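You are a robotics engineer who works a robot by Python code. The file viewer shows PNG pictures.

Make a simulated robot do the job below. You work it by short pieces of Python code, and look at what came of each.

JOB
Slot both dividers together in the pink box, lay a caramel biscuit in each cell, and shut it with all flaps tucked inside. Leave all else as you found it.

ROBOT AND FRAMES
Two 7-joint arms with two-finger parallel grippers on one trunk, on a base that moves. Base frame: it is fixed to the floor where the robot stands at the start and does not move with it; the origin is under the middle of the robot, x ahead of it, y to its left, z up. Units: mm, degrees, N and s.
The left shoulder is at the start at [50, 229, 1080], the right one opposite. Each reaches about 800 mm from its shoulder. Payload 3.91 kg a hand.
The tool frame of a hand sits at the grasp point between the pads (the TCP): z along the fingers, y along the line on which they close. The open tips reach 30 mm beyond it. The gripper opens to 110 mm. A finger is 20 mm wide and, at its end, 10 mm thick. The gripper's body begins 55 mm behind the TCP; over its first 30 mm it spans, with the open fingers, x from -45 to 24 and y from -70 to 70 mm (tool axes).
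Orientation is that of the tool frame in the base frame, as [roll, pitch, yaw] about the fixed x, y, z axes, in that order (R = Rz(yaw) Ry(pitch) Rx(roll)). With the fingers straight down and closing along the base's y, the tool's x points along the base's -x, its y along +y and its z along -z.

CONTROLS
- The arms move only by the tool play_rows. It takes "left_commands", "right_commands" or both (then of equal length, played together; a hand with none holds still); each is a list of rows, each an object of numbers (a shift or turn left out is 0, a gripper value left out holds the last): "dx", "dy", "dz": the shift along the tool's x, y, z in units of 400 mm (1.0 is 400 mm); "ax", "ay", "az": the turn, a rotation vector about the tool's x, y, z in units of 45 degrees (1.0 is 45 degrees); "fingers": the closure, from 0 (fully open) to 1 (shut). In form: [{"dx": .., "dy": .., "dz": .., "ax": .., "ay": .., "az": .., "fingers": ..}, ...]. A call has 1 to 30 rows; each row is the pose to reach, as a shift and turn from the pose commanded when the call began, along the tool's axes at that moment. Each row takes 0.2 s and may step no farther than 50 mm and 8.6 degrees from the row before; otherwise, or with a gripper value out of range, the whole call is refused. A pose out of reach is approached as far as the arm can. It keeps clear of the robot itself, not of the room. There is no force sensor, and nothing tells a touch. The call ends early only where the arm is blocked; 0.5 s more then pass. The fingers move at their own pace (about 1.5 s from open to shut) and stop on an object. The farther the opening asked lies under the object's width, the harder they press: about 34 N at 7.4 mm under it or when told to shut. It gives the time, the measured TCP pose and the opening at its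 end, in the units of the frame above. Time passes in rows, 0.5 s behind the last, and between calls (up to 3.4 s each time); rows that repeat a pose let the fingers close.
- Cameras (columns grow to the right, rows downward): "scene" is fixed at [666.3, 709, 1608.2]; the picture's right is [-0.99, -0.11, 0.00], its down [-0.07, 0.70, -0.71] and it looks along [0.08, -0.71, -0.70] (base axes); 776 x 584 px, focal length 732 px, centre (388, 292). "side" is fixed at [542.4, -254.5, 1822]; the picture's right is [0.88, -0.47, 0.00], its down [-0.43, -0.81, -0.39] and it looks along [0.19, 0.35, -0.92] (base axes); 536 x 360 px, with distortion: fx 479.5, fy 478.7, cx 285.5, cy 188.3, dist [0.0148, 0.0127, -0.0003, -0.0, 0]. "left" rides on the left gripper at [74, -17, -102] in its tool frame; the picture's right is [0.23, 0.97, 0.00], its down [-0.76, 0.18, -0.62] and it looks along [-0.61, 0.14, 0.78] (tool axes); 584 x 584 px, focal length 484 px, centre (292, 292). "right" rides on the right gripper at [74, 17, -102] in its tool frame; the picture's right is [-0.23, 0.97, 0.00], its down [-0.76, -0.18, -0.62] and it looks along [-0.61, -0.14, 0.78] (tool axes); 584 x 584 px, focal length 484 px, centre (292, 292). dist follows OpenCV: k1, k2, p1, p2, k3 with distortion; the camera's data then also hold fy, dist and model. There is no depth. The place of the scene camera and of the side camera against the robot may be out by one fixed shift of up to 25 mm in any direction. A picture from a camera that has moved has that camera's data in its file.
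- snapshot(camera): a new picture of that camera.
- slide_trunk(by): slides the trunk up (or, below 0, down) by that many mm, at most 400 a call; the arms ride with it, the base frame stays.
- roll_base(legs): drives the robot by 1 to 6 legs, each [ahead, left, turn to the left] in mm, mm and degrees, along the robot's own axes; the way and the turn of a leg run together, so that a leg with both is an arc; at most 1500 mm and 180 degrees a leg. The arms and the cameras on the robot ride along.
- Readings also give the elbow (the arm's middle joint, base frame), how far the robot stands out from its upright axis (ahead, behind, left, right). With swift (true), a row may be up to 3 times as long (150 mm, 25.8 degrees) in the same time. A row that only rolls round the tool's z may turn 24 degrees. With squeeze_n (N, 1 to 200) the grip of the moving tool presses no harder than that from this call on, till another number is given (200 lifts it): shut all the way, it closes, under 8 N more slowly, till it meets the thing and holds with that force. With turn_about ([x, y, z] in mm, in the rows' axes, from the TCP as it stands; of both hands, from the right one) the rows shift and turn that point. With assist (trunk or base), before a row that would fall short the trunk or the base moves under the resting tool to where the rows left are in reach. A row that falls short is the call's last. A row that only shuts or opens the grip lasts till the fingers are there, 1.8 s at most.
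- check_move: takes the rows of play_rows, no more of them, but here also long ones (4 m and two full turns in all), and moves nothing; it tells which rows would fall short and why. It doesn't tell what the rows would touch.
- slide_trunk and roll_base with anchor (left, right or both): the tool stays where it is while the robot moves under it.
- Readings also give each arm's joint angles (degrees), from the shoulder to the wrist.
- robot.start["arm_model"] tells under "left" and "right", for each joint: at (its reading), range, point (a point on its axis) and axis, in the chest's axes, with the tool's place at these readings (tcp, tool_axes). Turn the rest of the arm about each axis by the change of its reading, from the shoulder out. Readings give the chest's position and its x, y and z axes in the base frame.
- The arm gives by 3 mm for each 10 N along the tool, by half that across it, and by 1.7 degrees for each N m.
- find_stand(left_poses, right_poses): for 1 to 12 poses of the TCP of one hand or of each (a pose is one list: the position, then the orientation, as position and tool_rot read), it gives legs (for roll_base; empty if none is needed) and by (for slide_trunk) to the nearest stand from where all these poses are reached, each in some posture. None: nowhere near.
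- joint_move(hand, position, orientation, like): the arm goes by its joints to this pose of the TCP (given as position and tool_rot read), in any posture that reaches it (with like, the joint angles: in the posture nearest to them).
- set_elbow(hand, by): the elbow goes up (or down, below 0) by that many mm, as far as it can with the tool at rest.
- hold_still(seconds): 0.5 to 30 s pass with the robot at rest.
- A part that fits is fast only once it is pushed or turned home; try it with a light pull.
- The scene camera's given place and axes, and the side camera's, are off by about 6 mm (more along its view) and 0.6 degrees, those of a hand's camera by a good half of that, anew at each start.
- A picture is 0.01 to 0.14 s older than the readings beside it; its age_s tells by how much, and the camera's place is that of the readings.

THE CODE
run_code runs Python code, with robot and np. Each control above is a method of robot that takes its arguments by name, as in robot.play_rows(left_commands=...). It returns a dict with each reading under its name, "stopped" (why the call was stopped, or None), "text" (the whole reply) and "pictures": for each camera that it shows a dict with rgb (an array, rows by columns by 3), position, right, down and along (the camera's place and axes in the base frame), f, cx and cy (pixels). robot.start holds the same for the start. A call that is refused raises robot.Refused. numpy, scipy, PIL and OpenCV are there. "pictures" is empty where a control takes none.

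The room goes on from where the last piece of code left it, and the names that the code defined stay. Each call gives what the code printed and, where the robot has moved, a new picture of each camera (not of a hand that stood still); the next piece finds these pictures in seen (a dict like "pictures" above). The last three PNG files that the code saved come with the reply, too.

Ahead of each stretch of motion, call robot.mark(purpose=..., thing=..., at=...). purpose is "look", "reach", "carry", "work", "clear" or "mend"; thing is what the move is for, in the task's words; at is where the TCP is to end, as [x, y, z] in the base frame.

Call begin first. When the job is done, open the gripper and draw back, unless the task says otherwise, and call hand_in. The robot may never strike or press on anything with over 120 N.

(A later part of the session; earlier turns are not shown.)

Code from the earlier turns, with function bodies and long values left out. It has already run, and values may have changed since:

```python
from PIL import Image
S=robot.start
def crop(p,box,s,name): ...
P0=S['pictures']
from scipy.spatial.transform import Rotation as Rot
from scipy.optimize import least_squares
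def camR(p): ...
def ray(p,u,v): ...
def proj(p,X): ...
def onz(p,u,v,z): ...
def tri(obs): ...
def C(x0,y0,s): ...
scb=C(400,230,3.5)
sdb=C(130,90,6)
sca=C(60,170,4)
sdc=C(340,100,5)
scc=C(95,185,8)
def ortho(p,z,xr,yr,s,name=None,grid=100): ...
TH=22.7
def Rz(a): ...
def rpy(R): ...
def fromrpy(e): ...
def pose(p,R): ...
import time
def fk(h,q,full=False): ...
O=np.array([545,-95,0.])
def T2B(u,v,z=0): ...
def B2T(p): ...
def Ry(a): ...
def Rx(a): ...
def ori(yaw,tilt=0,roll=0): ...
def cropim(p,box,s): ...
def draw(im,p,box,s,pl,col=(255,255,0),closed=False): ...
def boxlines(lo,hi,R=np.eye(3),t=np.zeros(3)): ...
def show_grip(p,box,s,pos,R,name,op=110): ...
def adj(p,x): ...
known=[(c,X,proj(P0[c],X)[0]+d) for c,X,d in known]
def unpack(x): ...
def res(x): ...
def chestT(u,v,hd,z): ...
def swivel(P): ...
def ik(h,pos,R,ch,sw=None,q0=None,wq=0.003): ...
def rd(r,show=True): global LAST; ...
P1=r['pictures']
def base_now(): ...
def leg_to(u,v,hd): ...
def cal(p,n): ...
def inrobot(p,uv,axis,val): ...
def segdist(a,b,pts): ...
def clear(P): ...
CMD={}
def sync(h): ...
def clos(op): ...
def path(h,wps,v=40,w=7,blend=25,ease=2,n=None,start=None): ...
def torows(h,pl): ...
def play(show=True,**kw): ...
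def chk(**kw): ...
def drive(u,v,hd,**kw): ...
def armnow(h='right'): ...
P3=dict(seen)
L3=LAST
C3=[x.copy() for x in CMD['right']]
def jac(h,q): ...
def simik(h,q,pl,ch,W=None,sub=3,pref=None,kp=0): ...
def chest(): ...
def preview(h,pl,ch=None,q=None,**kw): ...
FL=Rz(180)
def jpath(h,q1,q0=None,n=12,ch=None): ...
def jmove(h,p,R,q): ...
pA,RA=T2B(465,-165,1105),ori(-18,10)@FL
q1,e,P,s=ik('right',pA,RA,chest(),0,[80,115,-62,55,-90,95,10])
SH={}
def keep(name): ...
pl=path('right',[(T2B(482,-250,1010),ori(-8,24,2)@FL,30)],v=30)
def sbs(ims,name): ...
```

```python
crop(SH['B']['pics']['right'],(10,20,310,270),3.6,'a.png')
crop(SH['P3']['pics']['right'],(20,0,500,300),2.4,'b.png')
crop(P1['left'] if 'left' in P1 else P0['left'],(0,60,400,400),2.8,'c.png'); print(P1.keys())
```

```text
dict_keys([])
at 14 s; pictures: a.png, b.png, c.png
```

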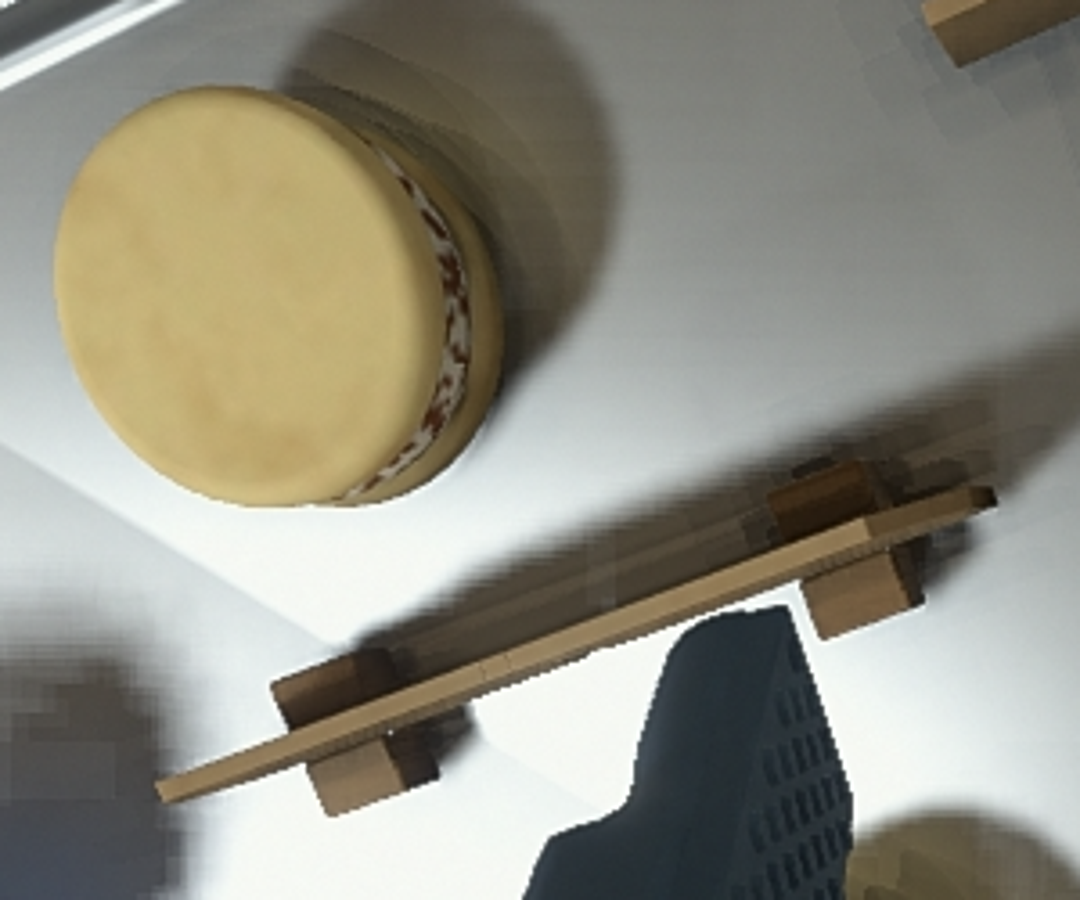

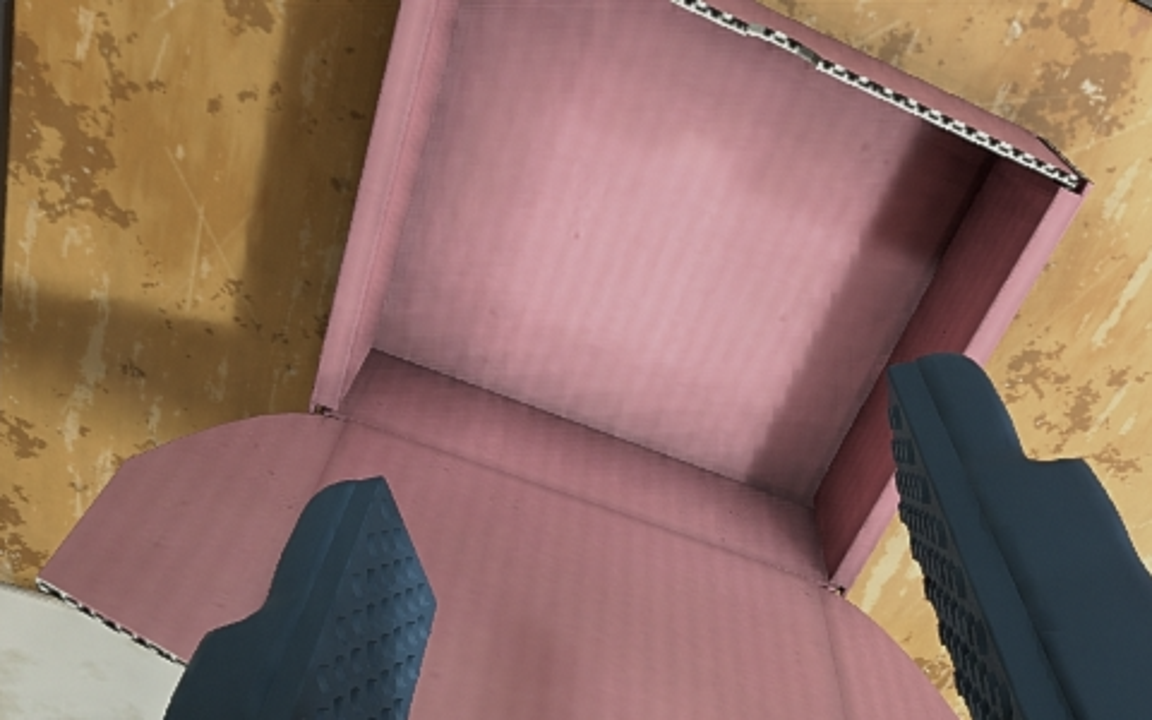

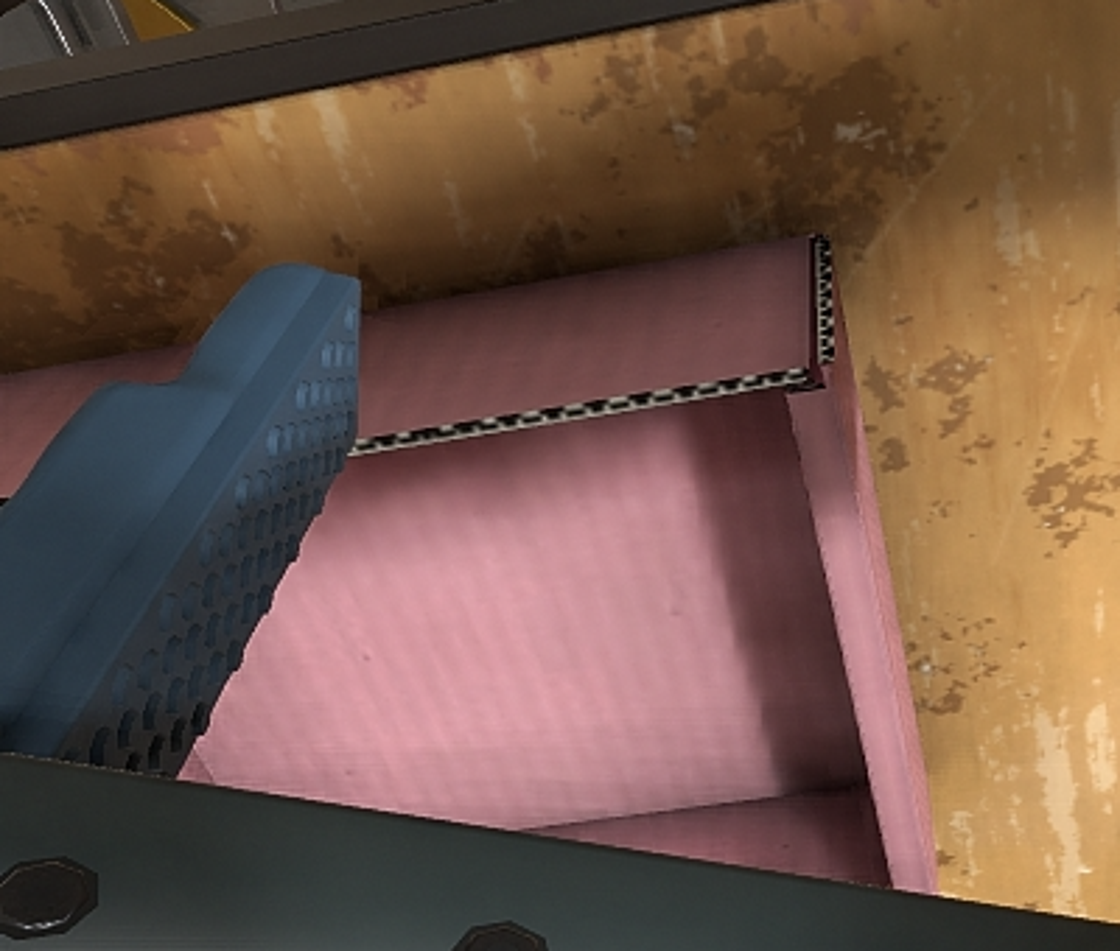

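```python
def orth(R): U,_,Vt=np.linalg.svd(np.array(R,float)); return U@Vt
MOUNT={'right':(np.array([74.4,17.4,-101.8]),orth([[-0.227,0.974,0],[-0.762,-0.178,-0.6228],[-0.6064,-0.1414,0.7825]])),
       'left':(np.array([74.4,-17.4,-101.8]),orth([[0.227,0.974,0],[-0.762,0.178,-0.6228],[-0.6064,0.1414,0.7825]]))}
PAR={};PRI={}
def par(n,v,s=None):
    PAR[n]=np.atleast_1d(np.array(v,float)).copy()
    if s is not None: PRI[n]=(PAR[n].copy(),np.broadcast_to(np.array(s,float),PAR[n].shape).copy())
IMG={}
def toolpose(sh,h):
    ll=sh['last']; p=sh['pics'][h]; Rm=fromrpy(ll[h+'_tool_rot']); Rc=camR(p).T@MOUNT[h][1]
    ps=[np.array(ll[h+'_position']),p['position']-Rc@MOUNT[h][0]]; Rs=[Rm,Rc]
    return np.mean(ps,0),orth(np.mean(Rs,0))
def addimg(name,sh,h,sig=(0.6,0.07)):
    p=sh['pics'][h]
    if h in('scene','side'): IMG[name]=dict(kind=h,p=p)
    else:
        t,R=toolpose(sh,h); IMG[name]=dict(kind=h,p=p,t=t,R=R); par('pose_'+name,np.zeros(6),[sig[0]]*3+[sig[1]]*3)
def tool_of(name,Q=None):
    Q=Q or PAR; I=IMG[name]; x=Q['pose_'+name]; return I['t']+x[:3],Rot.from_rotvec(np.radians(x[3:])).as_matrix()@I['R']
def handcam(h,t,R,Q=None,p=None):
    Q=Q or PAR; m=Q['m_'+h]; q=dict(p or dict(f=483.7,cx=292.,cy=292.)); A=MOUNT[h][1]@Rot.from_rotvec(np.radians(m[3:])).as_matrix().T@R.T
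    q['position']=t+R@(MOUNT[h][0]+m[:3]); q['right'],q['down'],q['along']=A; return q
def cam(name,Q=None):
    Q=Q or PAR; I=IMG[name]
    if I['kind'] in('scene','side'): return adj(I['p'],Q['c_'+I['kind']]+np.r_[Q['shift'],0,0,0])
    return handcam(I['kind'],*tool_of(name,Q),Q,I['p'])
par('shift',[0,0,0],12)
for n in('scene','side'): par('c_'+n,np.zeros(6),[5,5,5,.45,.45,.45])
for n in('left','right'): par('m_'+n,np.zeros(6),[2.5]*3+[.3]*3)
SH['0']=dict(pics=P0,last=S)
addimg('sc',SH['0'],'scene');addimg('sd',SH['0'],'side');addimg('L0',SH['0'],'left');addimg('R3',SH['P3'],'right');addimg('RA',SH['A'],'right');addimg('RB',SH['B'],'right')
def place(ps,z,loc): return T2B(ps[0],ps[1],z)+Rz(TH+ps[2])@np.array(loc,float)
par('box',[114,226,0],[20,20,5]);par('tz',846,10);par('bdim',[147,182,52,10],[8,8,5,3]) # inner W(u), inner L(v), wall top above table, side wall thickness
par('d1',[494,-276,0],[20,20,10]);par('trz',849,10);par('d1dim',[175,47,3,24,27,12],[10,5,.5,5,6,5]) # L,H,t,foot len,foot h,chamfer len
par('d2',[515,-170,0],[20,20,10]);par('d2dim',[140,47,27,15],[10,5,6,5])
for k,uv in dict(b1=(575,-143),b2=(434,-177),b3=(345,-176),b4=(399,-80)).items(): par(k,uv,20)
par('bis',[30,33],[5,5]); par('fing',[10,0,30],[1,1,0.7])
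def BX(su,sv,sz,ou=0,ov=0,oz=0,key='box'):
    def f(Q):
        W,L,H,sw=Q['bdim']; return place(Q[key],Q['tz'][0],[su*(W/2+ou),sv*(L/2+(sw if ov=='sw' else ov)),{0:0,1:3,2:H}[sz]+oz])
    return f
def d1loc(Q,e,what,side=0):
    L,H,t,f,hf,cl=Q['d1dim']
    return {'endbot':[e*L/2,side*t/2,0],'endtop':[e*L/2,side*t/2,hf],'cham':[e*(L/2-cl),side*t/2,H],'slot':[0,side*t/2,H],
      'tipT':[e*(L/2-t/2+side*t/2),e*f,hf],'tipB':[e*(L/2-t/2+side*t/2),e*f,0]}[what]
def D1(e,what,side=0): return lambda Q: place(Q['d1'],Q['trz'][0],d1loc(Q,e,what,side))
def d2loc(Q,e,what,side=0):
    L,H,hf,cl=Q['d2dim']; t=Q['d1dim'][2]
    return {'endtop':[side*t/2,e*L/2,hf],'cham':[side*t/2,e*(L/2-cl),H],'slot':[side*t/2,0,H]}[what]
def D2(e,what,side=0): return lambda Q: place(Q['d2'],Q['trz'][0],d2loc(Q,e,what,side))
def BI(k): return lambda Q: T2B(*Q[k],Q['trz'][0]+Q['bis'][1])
def FG(img,op,sx,sy):
    def f(Q):
        t,R=tool_of(img,Q); g=Q['fing']; return t+R@np.array([sx*g[0],sy*(op/2+g[1]),g[2]])
    return f
OBS=[]
def ob(img,f,uv,s=0.7,tag=''): OBS.append((img,f,None,np.array(uv,float),s,tag))
def obl(img,f,g,uv,s=0.5,tag=''): OBS.append((img,f,g,np.array(uv,float),s,tag))
def solve(free=None,verbose=True,obs=None):
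    obs=OBS if obs is None else obs
    free=free or list(PAR); sizes=[len(PAR[k]) for k in free]; x0=np.concatenate([PAR[k] for k in free])
    def un(x):
        Q=dict(PAR); i=0
        for k,n in zip(free,sizes): Q[k]=x[i:i+n]; i+=n
        return Q
    def rs(Q):
        cs={n:cam(n,Q) for n in {o[0] for o in obs}}; out=[]
        for img,f,g,uv,s,tag in obs:
            X=f(Q)
            if g is None:
                if np.ndim(X)==2: 
                    a=proj(cs[img],X); d=np.linalg.norm(a-uv,axis=1); i=int(np.argmin(d)); t=a[(i+1)%len(a)]-a[i-1]; t/=np.linalg.norm(t); out.append(np.array([t[0]*(uv-a[i])[1]-t[1]*(uv-a[i])[0]]))
                else: out.append(proj(cs[img],X)[0]-uv)
            else:
                a,b=proj(cs[img],[X,g(Q)]); t=(b-a)/np.linalg.norm(b-a); out.append(np.array([t[0]*(uv-a)[1]-t[1]*(uv-a)[0]]))
        return out
    def f(x):
        Q=un(x); r=[o/ob_[4] for o,ob_ in zip(rs(Q),obs)]+[(Q[k]-PRI[k][0])/PRI[k][1] for k in free if k in PRI]
        return np.concatenate(r)
    s=least_squares(f,x0,loss='soft_l1',f_scale=2.0,max_nfev=25); Q=un(s.x); sd_=un(np.sqrt(np.diag(np.linalg.pinv(s.jac.T@s.jac))))
    for k in free: PAR[k]=Q[k].copy()
    if verbose:
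        print('cost',round(s.cost,1))
        for k in free:
            if not k.startswith('pose_'): print(k,PAR[k],'+-',sd_[k])
        for i,(o,ob_) in enumerate(zip(rs(Q),obs)):
            if np.abs(o).max()>2.2*ob_[4]: print('  resid',i,ob_[0],ob_[5],ob_[3],o)
for c_,X_,uv in known: ob({'scene':'sc','side':'sd'}[c_],(lambda Q,X_=X_:X_),uv,1.0,'finger')
cB=C(230,0,3.2); cA=C(150,0,2.6); cB2=C(10,20,3.6); c3=C(20,0,2.4); cL=C(0,60,2.8)
# divider 1
ob('RB',D1(1,'tipT',1),cB(116,68));ob('RB',D1(1,'tipT',-1),cB(123,87));ob('RB',D1(1,'tipB',-1),cB(147,124));ob('RB',D1(1,'cham'),cB(287,41))
obl('RB',D1(1,'cham'),D1(-1,'cham'),cB(429,507));ob('RB',D1(-1,'tipT',1),cB(734,976),1);ob('RB',D1(-1,'tipB',-1),cB(706,924),1)
ob('RA',D1(-1,'tipT',1),cA(1000,196));ob('RA',D1(-1,'tipB',-1),cA(962,178));ob('RA',D1(-1,'endtop',1),cA(902,253));ob('RA',D1(-1,'endbot',1),cA(868,240));ob('RA',D1(-1,'cham'),cA(914,212),1.2)
obl('RA',D1(1,'cham',-1),D1(-1,'cham',-1),cA(839,0));obl('RA',D1(1,'endbot',1),D1(-1,'endbot',1),cA(773,0))
ob('sc',D1(-1,'endbot',1),scc(975,260));ob('sc',D1(-1,'cham'),scc(882,88));ob('sc',D1(0,'slot'),scc(513,152));ob('sc',D1(1,'cham'),scc(130,222));ob('sc',D1(1,'tipB'),scc(143,492))
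ob('sd',D1(0,'slot'),sdc(825,550),1);ob('sd',D1(1,'tipT'),sdc(851,393),1)
# divider 2 (e=+1: left end)
ob('RB',D2(1,'endtop'),cB2(160,793));ob('RB',D2(0,'slot'),cB2(496,667));ob('RB',D2(-1,'cham'),cB2(867,529));ob('RB',D2(-1,'endtop'),cB2(975,496),1.5)
ob('RA',D2(1,'endtop'),cA(91,258));ob('RA',D2(0,'slot'),cA(305,107));obl('RA',D2(1,'cham'),D2(-1,'cham'),cA(468,0))
ob('sc',D2(-1,'cham'),scc(424,345));ob('sd',D2(-1,'cham'),sdc(738,435),1);ob('sd',D2(1,'cham'),sdc(513,291),1)
# biscuits
for k,a,b in [('b1',(205,432),(637,253)),('b2',(590,300),(533,527)),('b3',(828,260),(416,683)),('b4',(725,458),(294,455))]: ob('sc',BI(k),sca(*a));ob('sd',BI(k),sdc(*b))
ang=np.linspace(0,2*np.pi,180,endpoint=False)
def RING(k,dz=3): return lambda Q: T2B(*Q[k],Q['trz'][0]+Q['bis'][1]-dz)+Q['bis'][0]*np.stack([np.cos(ang),np.sin(ang),0*ang],1)
for uv in [(55,280),(220,86),(120,440),(270,506),(443,340),(100,145)]: ob('RB',RING('b1'),None or cB2(*uv),0.7)
for uv in [(395,372),(505,486),(614,372),(505,257),(428,452),(583,450)]: ob('RA',RING('b2'),cA(*uv),0.7)
for uv in [(217,249),(254,284),(291,249),(254,214)]: ob('RA',RING('b4'),uv,1)
# box (sv=+1 left; su=+1 rear)
ob('R3',BX(1,-1,1),c3(372,348));ob('R3',BX(1,1,1),c3(814,503));ob('R3',BX(1,-1,2),c3(335,408),1.2);ob('R3',BX(1,1,2),c3(829,579),1.2);ob('R3',BX(-1,1,2),c3(1060,189),1)
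obl('R3',BX(1,1,1),BX(-1,1,1),c3(995,158));obl('R3',BX(1,1,2),BX(-1,1,2),c3(964,354));obl('R3',BX(1,-1,2),BX(-1,-1,2),c3(432,0),1)
obl('R3',BX(1,-1,2,ov='sw'),BX(-1,-1,2,ov='sw'),c3(399,0),1);obl('R3',BX(1,-1,2,ov='sw'),BX(-1,-1,2,ov='sw'),c3(313,398),1);obl('R3',BX(1,1,2,ov='sw'),BX(-1,1,2,ov='sw'),c3(981,368),1)
obl('R3',BX(-1,1,2),BX(-1,-1,2),c3(670,1));obl('R3',BX(-1,1,2),BX(-1,-1,2),c3(930,123))
ob('L0',BX(-1,1,2),cL(787,394),1.5);obl('L0',BX(-1,1,2),BX(-1,-1,2),cL(355,456),1);obl('L0',BX(1,1,2),BX(-1,1,2),cL(890,887),1);obl('L0',BX(1,1,1),BX(1,-1,1),cL(530,830),1);obl('L0',BX(1,1,1),BX(1,-1,1),cL(865,787),1)
ob('L0',BX(-1,1,0,3,'sw'),cL(833,236),2);obl('L0',BX(-1,1,0,3),BX(-1,-1,0,3),cL(365,316),1.5)
ob('sc',BX(-1,-1,1),scb(458,445));ob('sc',BX(-1,-1,2),scb(476,343),1);ob('sc',BX(-1,1,2),scb(722,745),1);ob('sc',BX(1,1,0,3,'sw'),scb(284,971),1);ob('sc',BX(-1,1,0,3,'sw'),scb(714,852),1)
ob('sd',BX(1,1,1),sdb(412,428),1);ob('sd',BX(-1,1,2),sdb(101,661),1);ob('sd',BX(-1,-1,2),sdb(488,967),1);ob('sd',BX(1,-1,2),sdb(765,645),1);ob('sd',BX(1,1,2),sdb(381,352),1)
# fingers
ob('R3',FG('R3',60,1,-1),c3(384,476),1.5,'f');ob('R3',FG('R3',60,-1,-1),c3(436,603),1.5,'f');ob('R3',FG('R3',60,1,1),c3(889,367),1.5,'f')
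ob('RB',FG('RB',30,1,-1),cB2(788,606),1.5,'f');ob('RB',FG('RB',30,-1,-1),cB2(852,797),1.5,'f');ob('RB',FG('RB',30,1,1),cB(340,527),1.5,'f')
t0=time.time(); solve(); print(time.time()-t0)
```

```text
cost 63.0
shift [-1.6  -1.47  1.86] +- [4.61 4.27 4.34]
c_scene [ 0.63 -0.77 -3.52  0.12  0.58 -0.26] +- [4.16 4.14 4.24 0.21 0.17 0.13]
c_side [-0.91  0.51  3.91  0.19  0.14 -0.22] +- [4.28 4.3  4.26 0.28 0.26 0.16]
m_left [ 0.84 -4.32 -1.53  0.31  0.05 -0.09] +- [1.46 1.66 2.04 0.31 0.24 0.24]
m_right [-6.8  -0.76  3.59  0.12 -0.13 -0.11] +- [0.89 0.47 1.26 0.14 0.18 0.16]
box [113.94 228.42   0.62] +- [0.7  0.72 0.18]
tz [839.92] +- [1.65]
bdim [148.08 181.72  59.41   8.44] +- [0.77 0.89 1.09 0.49]
d1 [ 493.5  -277.3     0.75] +- [0.76 0.69 0.26]
trz [844.69] +- [2.07]
d1dim [166.38  45.17   2.51  24.62  24.75  11.6 ] +- [0.96 1.   0.24 0.33 0.94 0.43]
d2 [ 513.91 -167.8    -0.09] +- [0.67 0.71 0.24]
d2dim [137.69  44.88  26.84  12.17] +- [1.32 1.28 1.71 0.71]
b1 [ 574.83 -144.73] +- [0.87 0.8 ]
b2 [ 433.72 -177.59] +- [0.74 0.68]
b3 [ 343.12 -176.43] +- [1.1 1.3]
b4 [397.76 -79.67] +- [0.87 0.84]
bis [29.33 29.33] +- [0.19 1.19]
fing [ 9.47  0.79 29.9 ] +- [0.24 0.3  0.67]
  resid 46 RB  [ 85.   160.56] [-1.69]
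  resid 59 R3  [175. 145.] [-0.93 -1.63]
  resid 63 R3  [461.67  78.75] [ 0.09 -3.08]
  resid 64 R3  [434.58  65.83] [-2.03]
  resid 65 R3  [421.67 147.5 ] [1.27]
  resid 82 sc  [481.14 507.43] [0.66 2.24]
  resid 83 sc  [604.   473.43] [-2.32  1.16]
18.42361044883728
at 14 s; pictures: none, as the robot has not moved
```

```python
cb_=cam('RB')
print('rack edge',B2T(onz(cb_,*cB(608,0),840)),B2T(onz(cb_,*cB(832,880),840)),'shadow edge',B2T(onz(cb_,*cB(665,0),840)))
print('rack edge A',B2T(onz(cam('RA'),*cA(1022,0),840)),B2T(onz(cam('RA'),*cA(1128,350),840)))
pG,RG=T2B(487,-277.3,891),ori(-8,26,2)@FL
for sw in (35,45,55):
    q,e,P,s=ik('right',*CMD['right'],chest(),sw,LAST['right_joint angles']); print(sw,q,B2T(P[3]))
    pl=path('right',[(T2B(484,-275,945),RG,26),(pG,RG,26)],v=[25,16])
    preview('right',pl,q=q)
```

```text
rack edge [ 565.46 -327.54  840.  ] [ 412.96 -327.19  840.  ] shadow edge [ 562.22 -335.89  840.  ]
rack edge A [ 443.59 -330.29  840.  ] [ 345.33 -330.14  840.  ]
35 [  66.88  122.23 -102.98   48.63  -55.08   51.04   -3.15] [ 118.7  -181.99 1251.19]
[ 482. -252. 1005.] [  68.  122. -104.   48.  -55.   51.   -4.] err 0.0 sw 35 d 573 [ 119. -182. 1248.] [ 58. 242. 273.  86.]
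[ 483. -257.  991.] [  71.  121. -107.   47.  -55.   49.   -5.] err 0.0 sw 35 d 576 [ 121. -183. 1238.] [ 49. 241. 270.  85.]
[ 483. -265.  970.] [  76.  120. -112.   44.  -54.   47.   -7.] err 0.0 sw 35 d 580 [ 123. -183. 1223.] [ 36. 238. 268.  85.]
[ 484. -272.  950.] [  82.  119. -117.   41.  -54.   46.  -10.] err 0.0 sw 34 d 585 [ 127. -181. 1207.] [ 25. 235. 265.  87.]
[ 485. -275.  933.] [  87.  118. -122.   38.  -53.   45.  -12.] err 0.0 sw 34 d 589 [ 130. -178. 1194.] [ 17. 231. 262.  90.]
[ 485. -276.  919.] [  91.  117. -126.   36.  -53.   45.  -13.] err 0.0 sw 33 d 593 [ 133. -174. 1182.] [ 12. 227. 257.  94.]
[ 486. -277.  904.] [  97.  116. -130.   32.  -53.   45.  -15.] err 0.0 sw 32 d 597 [ 137. -169. 1169.] [  9. 221. 252.  99.]
[ 487. -277.  894.] [ 101.  116. -133.   30.  -53.   45.  -16.] err 0.0 sw 31 d 599 [ 139. -165. 1160.] [  9. 216. 249. 103.]
[ 487. -277.  891.] [ 103.  115. -135.   29.  -53.   45.  -17.] err 0.0 sw 31 d 600 [ 140. -163. 1157.] [  9. 214. 248. 105.]
45 [  59.49  121.23 -105.76   48.63  -43.77   47.89   -6.69] [ 124.93 -171.9  1265.44]
[ 482. -252. 1005.] [  61.  121. -107.   48.  -44.   47.   -7.] err 0.0 sw 45 d 573 [ 125. -172. 1262.] [ 76. 241. 273.  96.]
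[ 483. -257.  991.] [  64.  120. -110.   47.  -43.   46.   -9.] err 0.0 sw 45 d 576 [ 127. -173. 1252.] [ 66. 239. 270.  95.]
[ 483. -265.  970.] [  69.  119. -116.   44.  -43.   45.  -11.] err 0.0 sw 45 d 580 [ 130. -174. 1236.] [ 53. 236. 268.  94.]
[ 484. -272.  950.] [  75.  117. -121.   41.  -42.   43.  -13.] err 0.0 sw 44 d 585 [ 133. -174. 1219.] [ 40. 233. 265.  94.]
[ 485. -275.  933.] [  81.  116. -126.   38.  -42.   43.  -15.] err 0.0 sw 44 d 589 [ 136. -171. 1205.] [ 31. 229. 261.  97.]
[ 485. -276.  919.] [  86.  115. -131.   36.  -41.   43.  -16.] err 0.0 sw 43 d 593 [ 139. -168. 1192.] [ 25. 225. 256. 100.]
[ 486. -277.  904.] [  92.  114. -136.   32.  -41.   43.  -18.] err 0.0 sw 43 d 597 [ 142. -164. 1178.] [ 20. 221. 252. 104.]
[ 487. -277.  894.] [  97.  114. -139.   30.  -42.   43.  -19.] err 0.0 sw 42 d 600 [ 144. -160. 1168.] [ 18. 215. 248. 108.]
[ 487. -277.  891.] [  99.  113. -141.   29.  -42.   43.  -19.] err 0.0 sw 41 d 600 [ 145. -159. 1165.] [ 18. 213. 247. 109.]
55 [  51.97  120.05 -108.34   48.63  -31.68   45.36  -11.19] [ 132.24 -159.83 1277.43]
[ 482. -252. 1005.] [  53.  120. -109.   48.  -32.   45.  -12.] err 0.0 sw 55 d 573 [ 133. -160. 1274.] [ 93. 239. 273. 108.]
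[ 483. -257.  991.] [  57.  119. -113.   47.  -31.   44.  -13.] err 0.0 sw 55 d 576 [ 135. -162. 1263.] [ 83. 237. 270. 106.]
[ 483. -265.  970.] [  62.  117. -119.   44.  -30.   42.  -15.] err 0.0 sw 54 d 580 [ 137. -164. 1246.] [ 68. 234. 267. 104.]
[ 484. -272.  950.] [  69.  115. -125.   41.  -29.   41.  -18.] err 0.0 sw 54 d 585 [ 140. -164. 1229.] [ 55. 230. 265. 104.]
[ 485. -275.  933.] [  75.  114. -130.   38.  -29.   41.  -19.] err 0.0 sw 54 d 589 [ 143. -163. 1214.] [ 45. 226. 261. 105.]
[ 485. -276.  919.] [  80.  113. -135.   36.  -28.   41.  -20.] err 0.0 sw 54 d 593 [ 146. -161. 1201.] [ 38. 222. 256. 107.]
[ 486. -277.  904.] [  87.  112. -141.   32.  -28.   41.  -21.] err 0.0 sw 53 d 597 [ 148. -157. 1186.] [ 32. 218. 251. 111.]
[ 487. -277.  894.] [  93.  111. -146.   30.  -29.   41.  -22.] err 0.0 sw 52 d 600 [ 150. -155. 1176.] [ 29. 214. 247. 113.]
[ 487. -277.  891.] [  95.  112. -147.   29.  -30.   42.  -22.] err 0.0 sw 51 d 600 [ 150. -154. 1171.] [ 27. 212. 246. 114.]
at 14 s; pictures: none, as the robot has not moved
```

```python
def plane_line(c,uv1,uv2):
    o,d1=ray(c,*uv1);_,d2=ray(c,*uv2); n=np.cross(d1,d2); n/=np.linalg.norm(n); return n,n@o
nA,dA=plane_line(cam('RA'),cA(1052,0),cA(1128,275)); nB,dB=plane_line(cam('RB'),cB(665,0),cB(832,625))
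eu=Rz(TH)[:,0]
for u in (400,500): print('shadow line',B2T(np.linalg.solve(np.array([nA,nB,eu]),[dA,dB,eu@T2B(u,0)])))
def fixedcam(sh,n): 
    return adj(sh['pics'][n],PAR['c_'+n]+np.r_[PAR['shift'],0,0,0])
def show_body(p,box,s,pos,R,name,hw=55,op=60):
    im=cropim(p,box,s)
    for l in boxlines([-24,-hw,-105],[24,hw,-55],R,pos): draw(im,p,box,s,l)
    for sg in (1,-1):
        for l in boxlines([-10,sg*op/2,0],[10,sg*(op/2+10),30],R,pos): draw(im,p,box,s,l,(255,0,0))
    draw(im,p,box,s,np.array([[0,0,30],[0,0,-190]])@R.T+pos,(0,255,0))
    Image.fromarray(im).save(name)
show_body(fixedcam(SH['P3'],'scene'),(510,0,710,260),4,*tool_of('R3'),'a.png')
show_body(fixedcam(SH['B'],'scene'),(80,0,240,190),5,*tool_of('RB'),'b.png',op=30)
show_body(fixedcam(SH['0'],'side'),(20,90,160,240),7,*tool_of('L0'),'c.png',op=110)
```

```text
shadow line [ 400.   -342.37  823.15]
shadow line [ 500.   -336.01  844.18]
at 14 s; pictures: a.png, b.png, c.png
```

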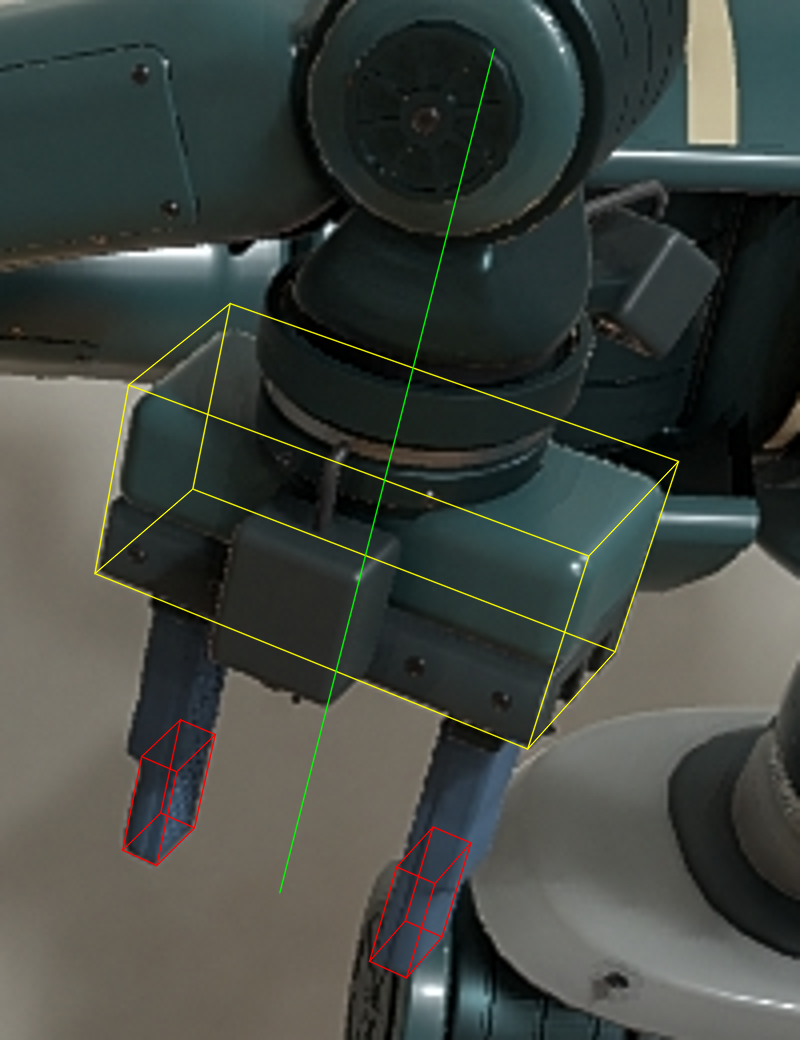

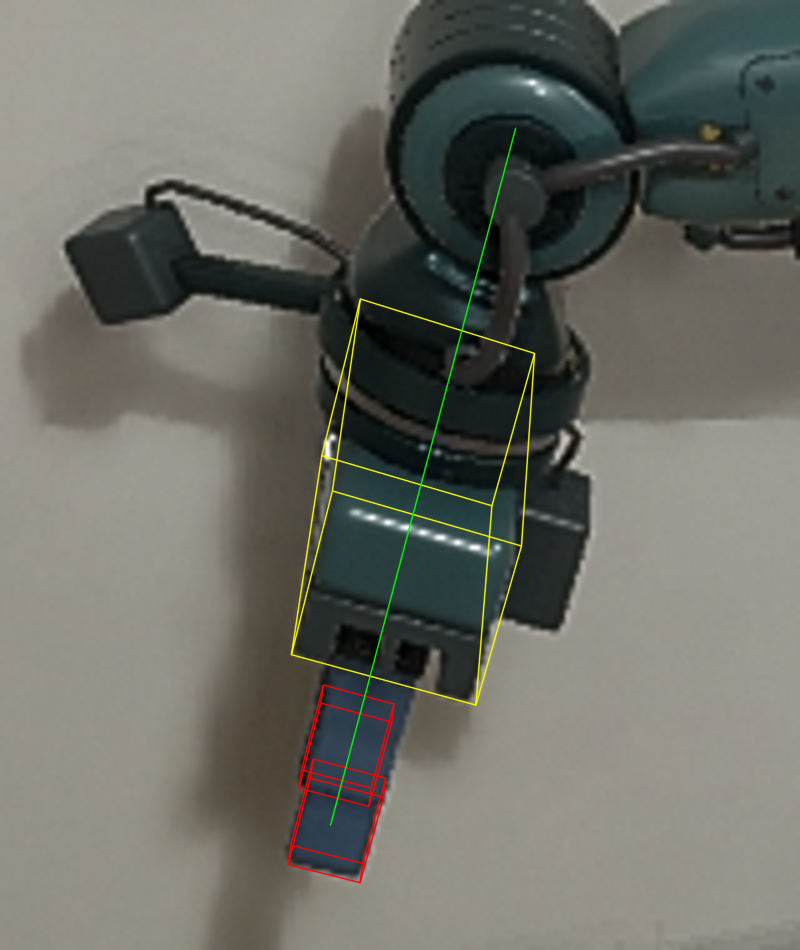

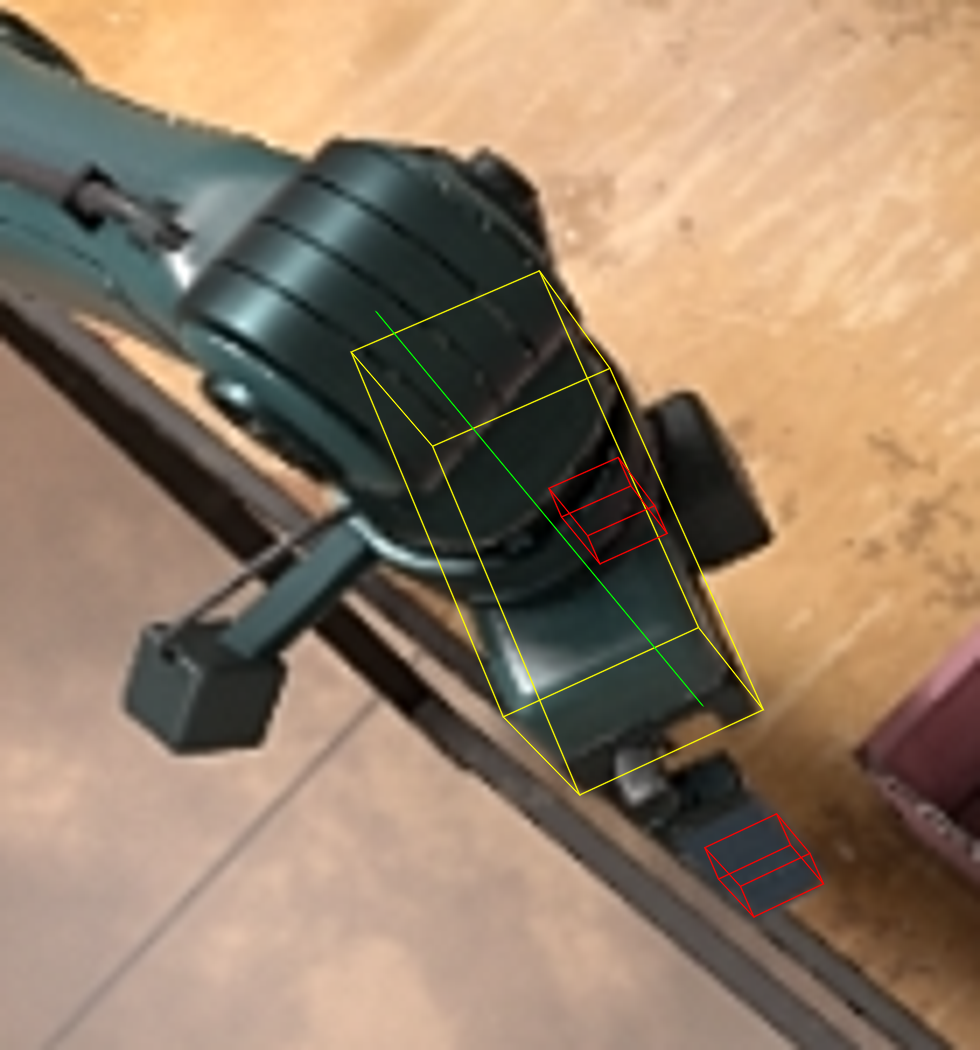

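```python
def bodypts(p,R):
    L=[[x,y,z] for x in(-24,24) for y in(-55,55) for z in(-55,-100)]+[[-45,y,z] for y in(-15,15) for z in(-60,-100)]+[[x,y,z] for x in (72,110) for y in(0,38) for z in(-100,-140)]
    return np.array([B2T(p+R@np.array(l,float)) for l in L])
def safe(h,pl,lim=(15,15,15,15),q=None,ch=None,quiet=True):
    o=simik(h,LAST[h+'_joint angles'] if q is None else q,pl,ch or chest()); cl=np.array([clear(P) for _,P,_,_ in o]).min(0); err=max(e for _,_,e,_ in o)
    print('min clear',cl,'max err',round(err,1),'q end',o[-1][0].round(0),'sw',round(o[-1][3]))
    return bool((cl>=np.array(lim)).all() and err<1)
pG,RG=T2B(487,-277.0,891),ori(-6,23,-7)@FL
print('body min v',bodypts(pG,RG)[:,1].min())
r=rd(robot.set_elbow(hand='right',by=78)); armnow()
pl=path('right',[(T2B(484,-270.5,945),RG,26),(pG,RG,26)],v=[25,16])
if safe('right',pl): r=play(right=pl); armnow()
```

```text
body min v -324.43079339982245
t 16.0 stopped None
left T [-381.84  546.6  1120.9 ] rot [-180.0, 0.1, -87.1] op 109.9 q [82.1, 46.4, -58.9, 107.4, 92.4, -115.8, 60.1] elb [-645.  482. 1179.]
right T [ 482.92 -251.33 1009.3 ] rot [-177.9, -23.9, 14.6] op 29.9 q [61.1, 121.1, -105.7, 48.3, -45.6, 48.3, -6.0] elb [ 123. -173. 1263.]
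base T [-320.23   69.13] 70.1 chest [-322.09   71.43 1200.4 ] out [474.0, 295.0, 514.0, 916.0]
shoulder [ -90.   41. 1200.] wrist [ 406. -246. 1185.] swivel 43 d 573 clear bottle,lid,bag,wall [ 78. 243. 275.  94.]
min clear [ 43. 210. 223.  94.] max err 0.0 q end [  91.  109. -145.   32.  -44.   40.   -9.] sw 53
t 18.2 stopped None
left T [-381.86  546.82 1120.8 ] rot [-180.0, 0.1, -87.1] op 109.9 q [82.1, 46.4, -58.9, 107.4, 92.4, -115.8, 60.1] elb [-645.  482. 1179.]
right T [ 487.88 -276.27  891.4 ] rot [173.1, -23.0, 16.7] op 26.2 q [90.8, 108.6, -145.8, 31.7, -42.2, 40.5, -9.9] elb [ 159. -145. 1182.]
base T [-320.23   69.13] 70.1 chest [-322.14   71.56 1200.4 ] out [474.0, 295.0, 514.0, 927.0]
right meas-cmd [0.88 0.73 0.4 ] [0.09 0.03 0.04]
shoulder [ -90.   41. 1200.] wrist [ 418. -245. 1066.] swivel 54 d 598 clear bottle,lid,bag,wall [ 45. 209. 222. 125.]
at 18 s; pictures: scene, right, side
```

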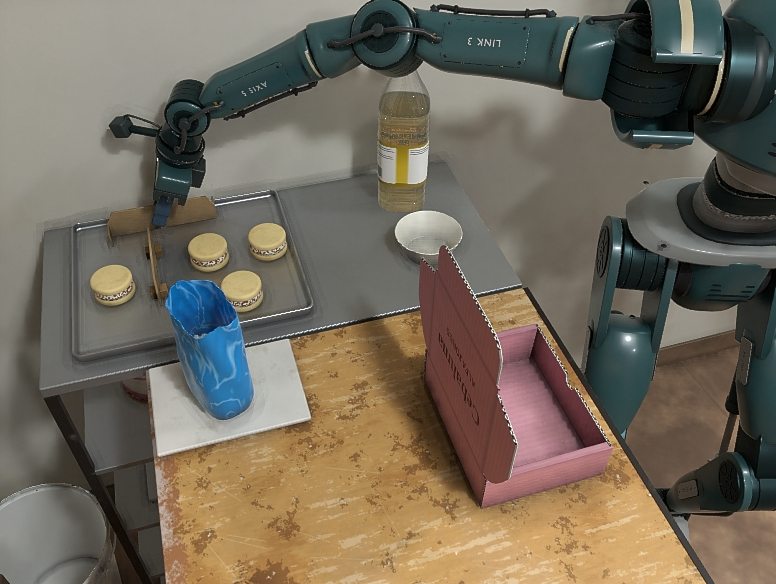

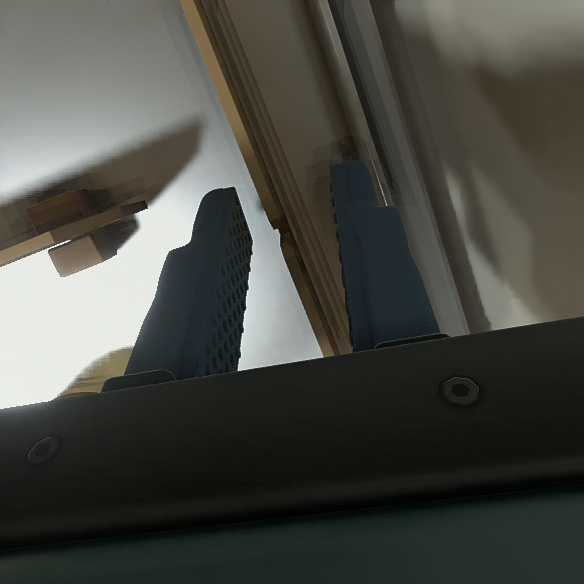

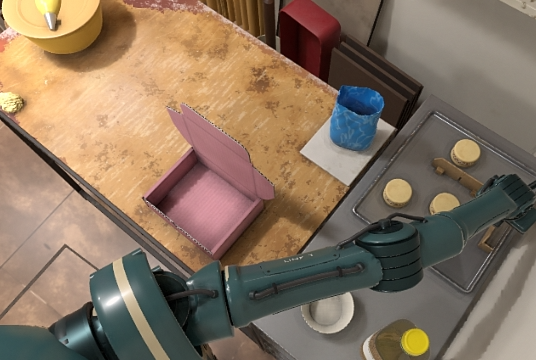

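```python
keep('C')
def grip(h,op=0,sq=None,show=True):
    kw={} if sq is None else dict(squeeze_n=sq)
    return play(**{h:[(CMD[h][0],CMD[h][1],clos(op))]},show=show,**kw)
r=grip('right',0,20)
robot.mark(purpose='carry',thing='first divider',at=[float(x) for x in T2B(114,222,890)])
pl=path('right',[(T2B(485,-270,935),None),(T2B(455,-215,1000),ori(5,23,0)@FL)],v=[22,32])
if safe('right',pl): r=play(right=pl); armnow()
```

```text
t 19.8 stopped None
left T [-382.    546.99 1120.6 ] rot [-180.0, 0.1, -87.1] op 109.9 q [82.1, 46.4, -58.9, 107.4, 92.4, -115.8, 60.1] elb [-645.  482. 1179.]
right T [ 488.14 -277.47  892.5 ] rot [173.3, -22.9, 16.8] op 2.6 q [90.7, 108.8, -145.5, 31.8, -42.2, 40.4, -10.2] elb [ 159. -145. 1182.]
base T [-320.23   69.13] 70.1 chest [-322.38   71.77 1200.4 ] out [474.0, 295.0, 514.0, 927.0]
right meas-cmd [ 1.14 -0.47  1.5 ] [0.24 0.18 0.22]
min clear [ 46. 211. 224.  82.] max err 0.0 q end [  58.  127. -104.   63.  -48.   43.  -12.] sw 43
t 21.6 stopped None
left T [-381.54  546.8  1120.8 ] rot [-180.0, 0.1, -87.1] op 109.9 q [82.4, 46.3, -58.8, 107.3, 92.6, -116.1, 60.1] elb [-644.  483. 1178.]
right T [ 455.22 -213.62 1000.  ] rot [180.0, -22.9, 27.8] op 2.6 q [60.6, 127.4, -102.4, 63.6, -51.8, 45.4, -10.0] elb [  98. -193. 1280.]
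base T [-320.23   69.13] 70.1 chest [-322.67   69.51 1196.2 ] out [474.0, 295.0, 513.0, 879.0]
right meas-cmd [0.22 1.38 0.  ] [-0.05  0.09  0.1 ]
shoulder [ -90.   39. 1196.] wrist [ 382. -222. 1175.] swivel 40 d 539 clear bottle,lid,bag,wall [ 81. 251. 253.  75.]
at 22 s; pictures: scene, right, side
```

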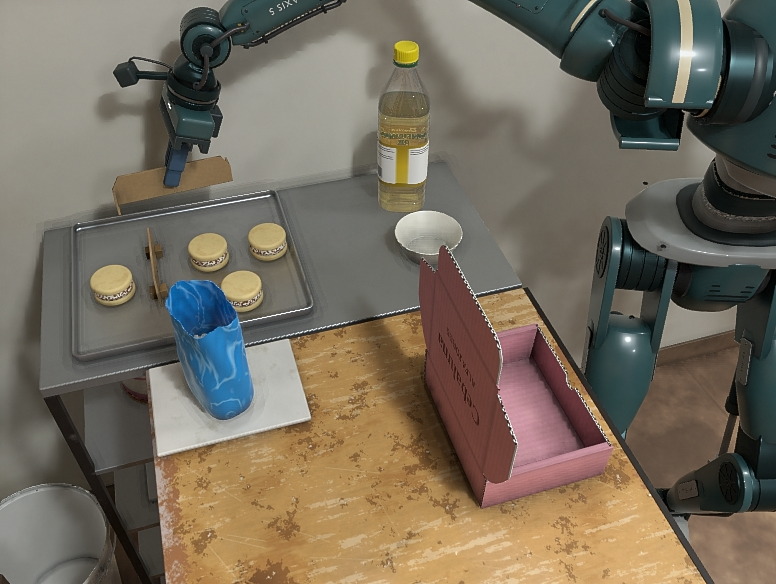

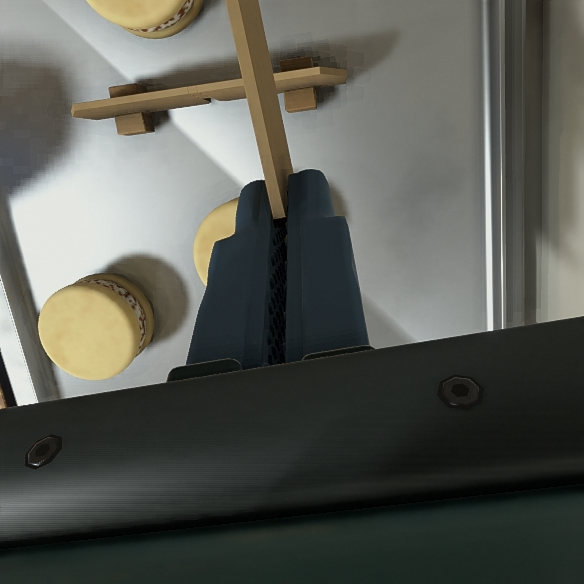

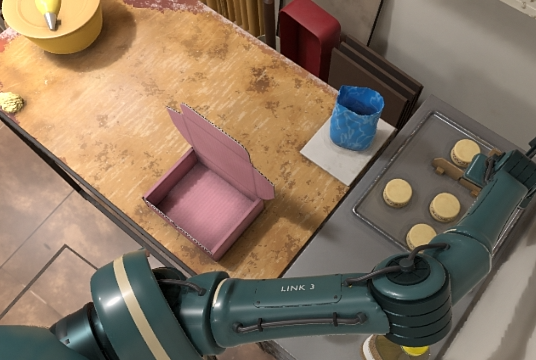

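```python
keep('D'); addimg('RD',SH['D'],'right'); addimg('scD',SH['D'],'scene'); addimg('RC',SH['C'],'right')
crop(seen['scene'],(100,130,245,230),8,'a.png')
crop(seen['right'],(50,0,370,260),3.5,'b.png')
def toolclear(pl,extra=None):
    # least distances of the gripper (and load) to lid, bag, bottle
    L=[[x,y,z] for x in(-24,0,24) for y in(-55,-28,0,28,55) for z in(-55,-100)]+[[-45,y,z] for y in(-15,15) for z in(-60,-100)]+[[x,y,z] for x in (72,110) for y in(0,38) for z in(-100,-140)]+[[0,0,z] for z in(30,0,-30)]+[[35*np.cos(a),35*np.sin(a),z] for a in np.arange(0,6.28,.785) for z in(-120,-160,-200)]
    L=np.array(L+(list(extra) if extra is not None else []),float); out=[]
    for p,R,f in pl:
        X=(L@R.T+p-O)@Rz(TH); 
        dv=np.maximum(np.maximum(93-X[:,1],X[:,1]-365),0); top=np.where((X[:,1]>135)&(X[:,1]<322),1095,1030); dl=np.sqrt((X[:,0]-189)**2+dv**2+np.maximum(X[:,2]-top,0)**2)
        db=np.hypot(np.maximum(np.hypot(X[:,0]-455,X[:,1]-82)-62,0),np.maximum(X[:,2]-1040,0))
        do=np.hypot(np.maximum(np.hypot(X[:,0]-103,X[:,1]+245)-40,0),np.maximum(X[:,2]-1122,0))
        out.append([dl.min(),db.min(),do.min(),X[:,2].min()])
    return np.array(out)
Rg=ori(0,23)@FL
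D1PTS=[Rg.T@Rz(TH)@np.array([x+6,y,z]) for x in(-83,-40,0,40,83) for y in(0,) for z in(-46,0)]+[Rg.T@Rz(TH)@np.array([89,25,-46]),Rg.T@Rz(TH)@np.array([-77,-25,-46])]
pl=path('right',[(T2B(330,-50,1020),ori(35,23)@FL),(T2B(120,20,1010),ori(80,23)@FL),(T2B(108,130,990),ori(90,23)@FL),(T2B(114,222,965),ori(90,23)@FL),(T2B(114,222,890),ori(90,23)@FL)],v=38)
preview('right',pl); print(toolclear(pl,D1PTS).round(0).T)
```

```text
[ 449. -208. 1001.] [  60.  129. -102.   67.  -52.   44.  -10.] err 0.0 sw 40 d 531 [  95. -195. 1283.] [ 85. 253. 250.  73.]
[ 434. -187. 1003.] [  58.  132. -100.   74.  -54.   42.   -9.] err 0.0 sw 40 d 510 [  83. -199. 1295.] [ 97. 256. 242.  69.]
[ 411. -157. 1007.] [ 56. 135. -98.  84. -56.  40.  -9.] err 0.0 sw 40 d 481 [  69. -203. 1310.] [102. 258. 233.  65.]
[ 389. -128. 1011.] [ 54. 138. -96.  92. -57.  38.  -9.] err 0.0 sw 40 d 453 [  57. -204. 1322.] [106. 259. 226.  64.]
[ 367.  -99. 1014.] [ 53. 141. -94.  99. -59.  37.  -9.] err 0.0 sw 40 d 426 [  46. -205. 1333.] [111. 249. 221.  63.]
[ 345.  -70. 1017.] [ 52. 143. -92. 106. -61.  36.  -9.] err 0.0 sw 40 d 400 [  38. -204. 1341.] [117. 227. 219.  64.]
[ 318.  -49. 1019.] [ 52. 145. -91. 112. -62.  35. -11.] err 0.0 sw 39 d 374 [  26. -207. 1346.] [117. 211. 224.  61.]
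[ 288.  -36. 1018.] [  -5.  147.  -92.  118.   59.   32. -117.] err 2.8 sw 96 d 349 [  93.   -4. 1443.] [151. 200. 235. 264.]
[ 256.  -25. 1016.] [ -61.  147.  -90.  123.   94.   82. -139.] err 3.7 sw 152 d 326 [ 159.  181. 1315.] [136. 135. 249. 449.]
[ 225.  -15. 1015.] [ -61.  147.  -91.  128.   92.   84. -150.] err 8.9 sw 152 d 304 [ 159.  181. 1315.] [122. 134. 262. 449.]
[ 193.   -4. 1013.] [ -61.  147.  -91.  133.   90.   86. -161.] err 13.3 sw 152 d 281 [ 159.  181. 1315.] [112. 133. 275. 449.]
[ 161.    6. 1012.] [ -61.  147.  -90.  135.   87.   87. -168.] err 18.4 sw 152 d 268 [ 159.  181. 1315.] [108. 133. 282. 449.]
[ 133.   20. 1010.] [ -20.  147.  -94.  139.   73.   49. -172.] err 27.4 sw 113 d 250 [ 114.   55. 1430.] [111. 171. 287. 323.]
[ 118.   46. 1005.] [ -18.  147.  -89.  139.   72.   45. -172.] err 37.0 sw 108 d 250 [ 111.   49. 1432.] [130. 150. 270. 317.]
[113.  82. 999.] [ -19.  147.  -79.  139.   76.   39. -172.] err 44.7 sw 103 d 250 [ 113.   55. 1430.] [164. 114. 246. 323.]
[110. 117. 992.] [ -20.  147.  -67.  139.   82.   32. -172.] err 47.9 sw 97 d 250 [ 115.   63. 1428.] [204.  73. 229. 331.]
[110. 153. 984.] [ -20.  147.  -53.  139.   91.   22. -172.] err 43.0 sw 88 d 250 [ 115.   68. 1428.] [253.  30. 228. 336.]
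[112. 188. 974.] [ -19.  147.  -43.  139.  100.   13. -172.] err 26.6 sw 81 d 250 [ 112.   67. 1430.] [278.  20. 243. 335.]
[113. 214. 956.] [ -20.  147.  -38.  140.  104.   11. -172.] err 8.7 sw 78 d 248 [ 113.   72. 1429.] [278.  25. 253. 340.]
[114. 222. 926.] [ -30.  147.  -34.  135.  106.   16. -172.] err 13.7 sw 84 d 269 [ 126.  112. 1406.] [279.   3. 234. 380.]
[114. 222. 899.] [ -39.  147.  -32.  132.  107.   21. -172.] err 17.5 sw 88 d 286 [ 136.  141. 1382.] [280.  -7. 219. 409.]
[114. 222. 890.] [ -42.  147.  -31.  131.  108.   23. -172.] err 18.6 sw 90 d 291 [ 139.  150. 1374.] [280.  -9. 215. 418.]
[[323. 299. 267. 233. 200. 168. 142. 118.  98.  65.  20.   3.  37.  59.  39.  28.  24.  22.  21.  20.  20.  20.]
 [174. 156. 132.  93.  59.  35.  37.  55.  86. 122. 162. 199. 218. 225. 226. 229. 230. 230. 233. 235. 235. 235.]
 [204. 192. 179. 169. 164. 162. 157. 145. 135. 127. 124. 124. 131. 151. 183. 216. 250. 284. 309. 317. 317. 317.]
 [955. 957. 961. 965. 968. 971. 973. 972. 970. 969. 967. 966. 964. 959. 953. 946. 938. 928. 910. 880. 853. 844.]]
at 22 s; pictures: a.png, b.png
```

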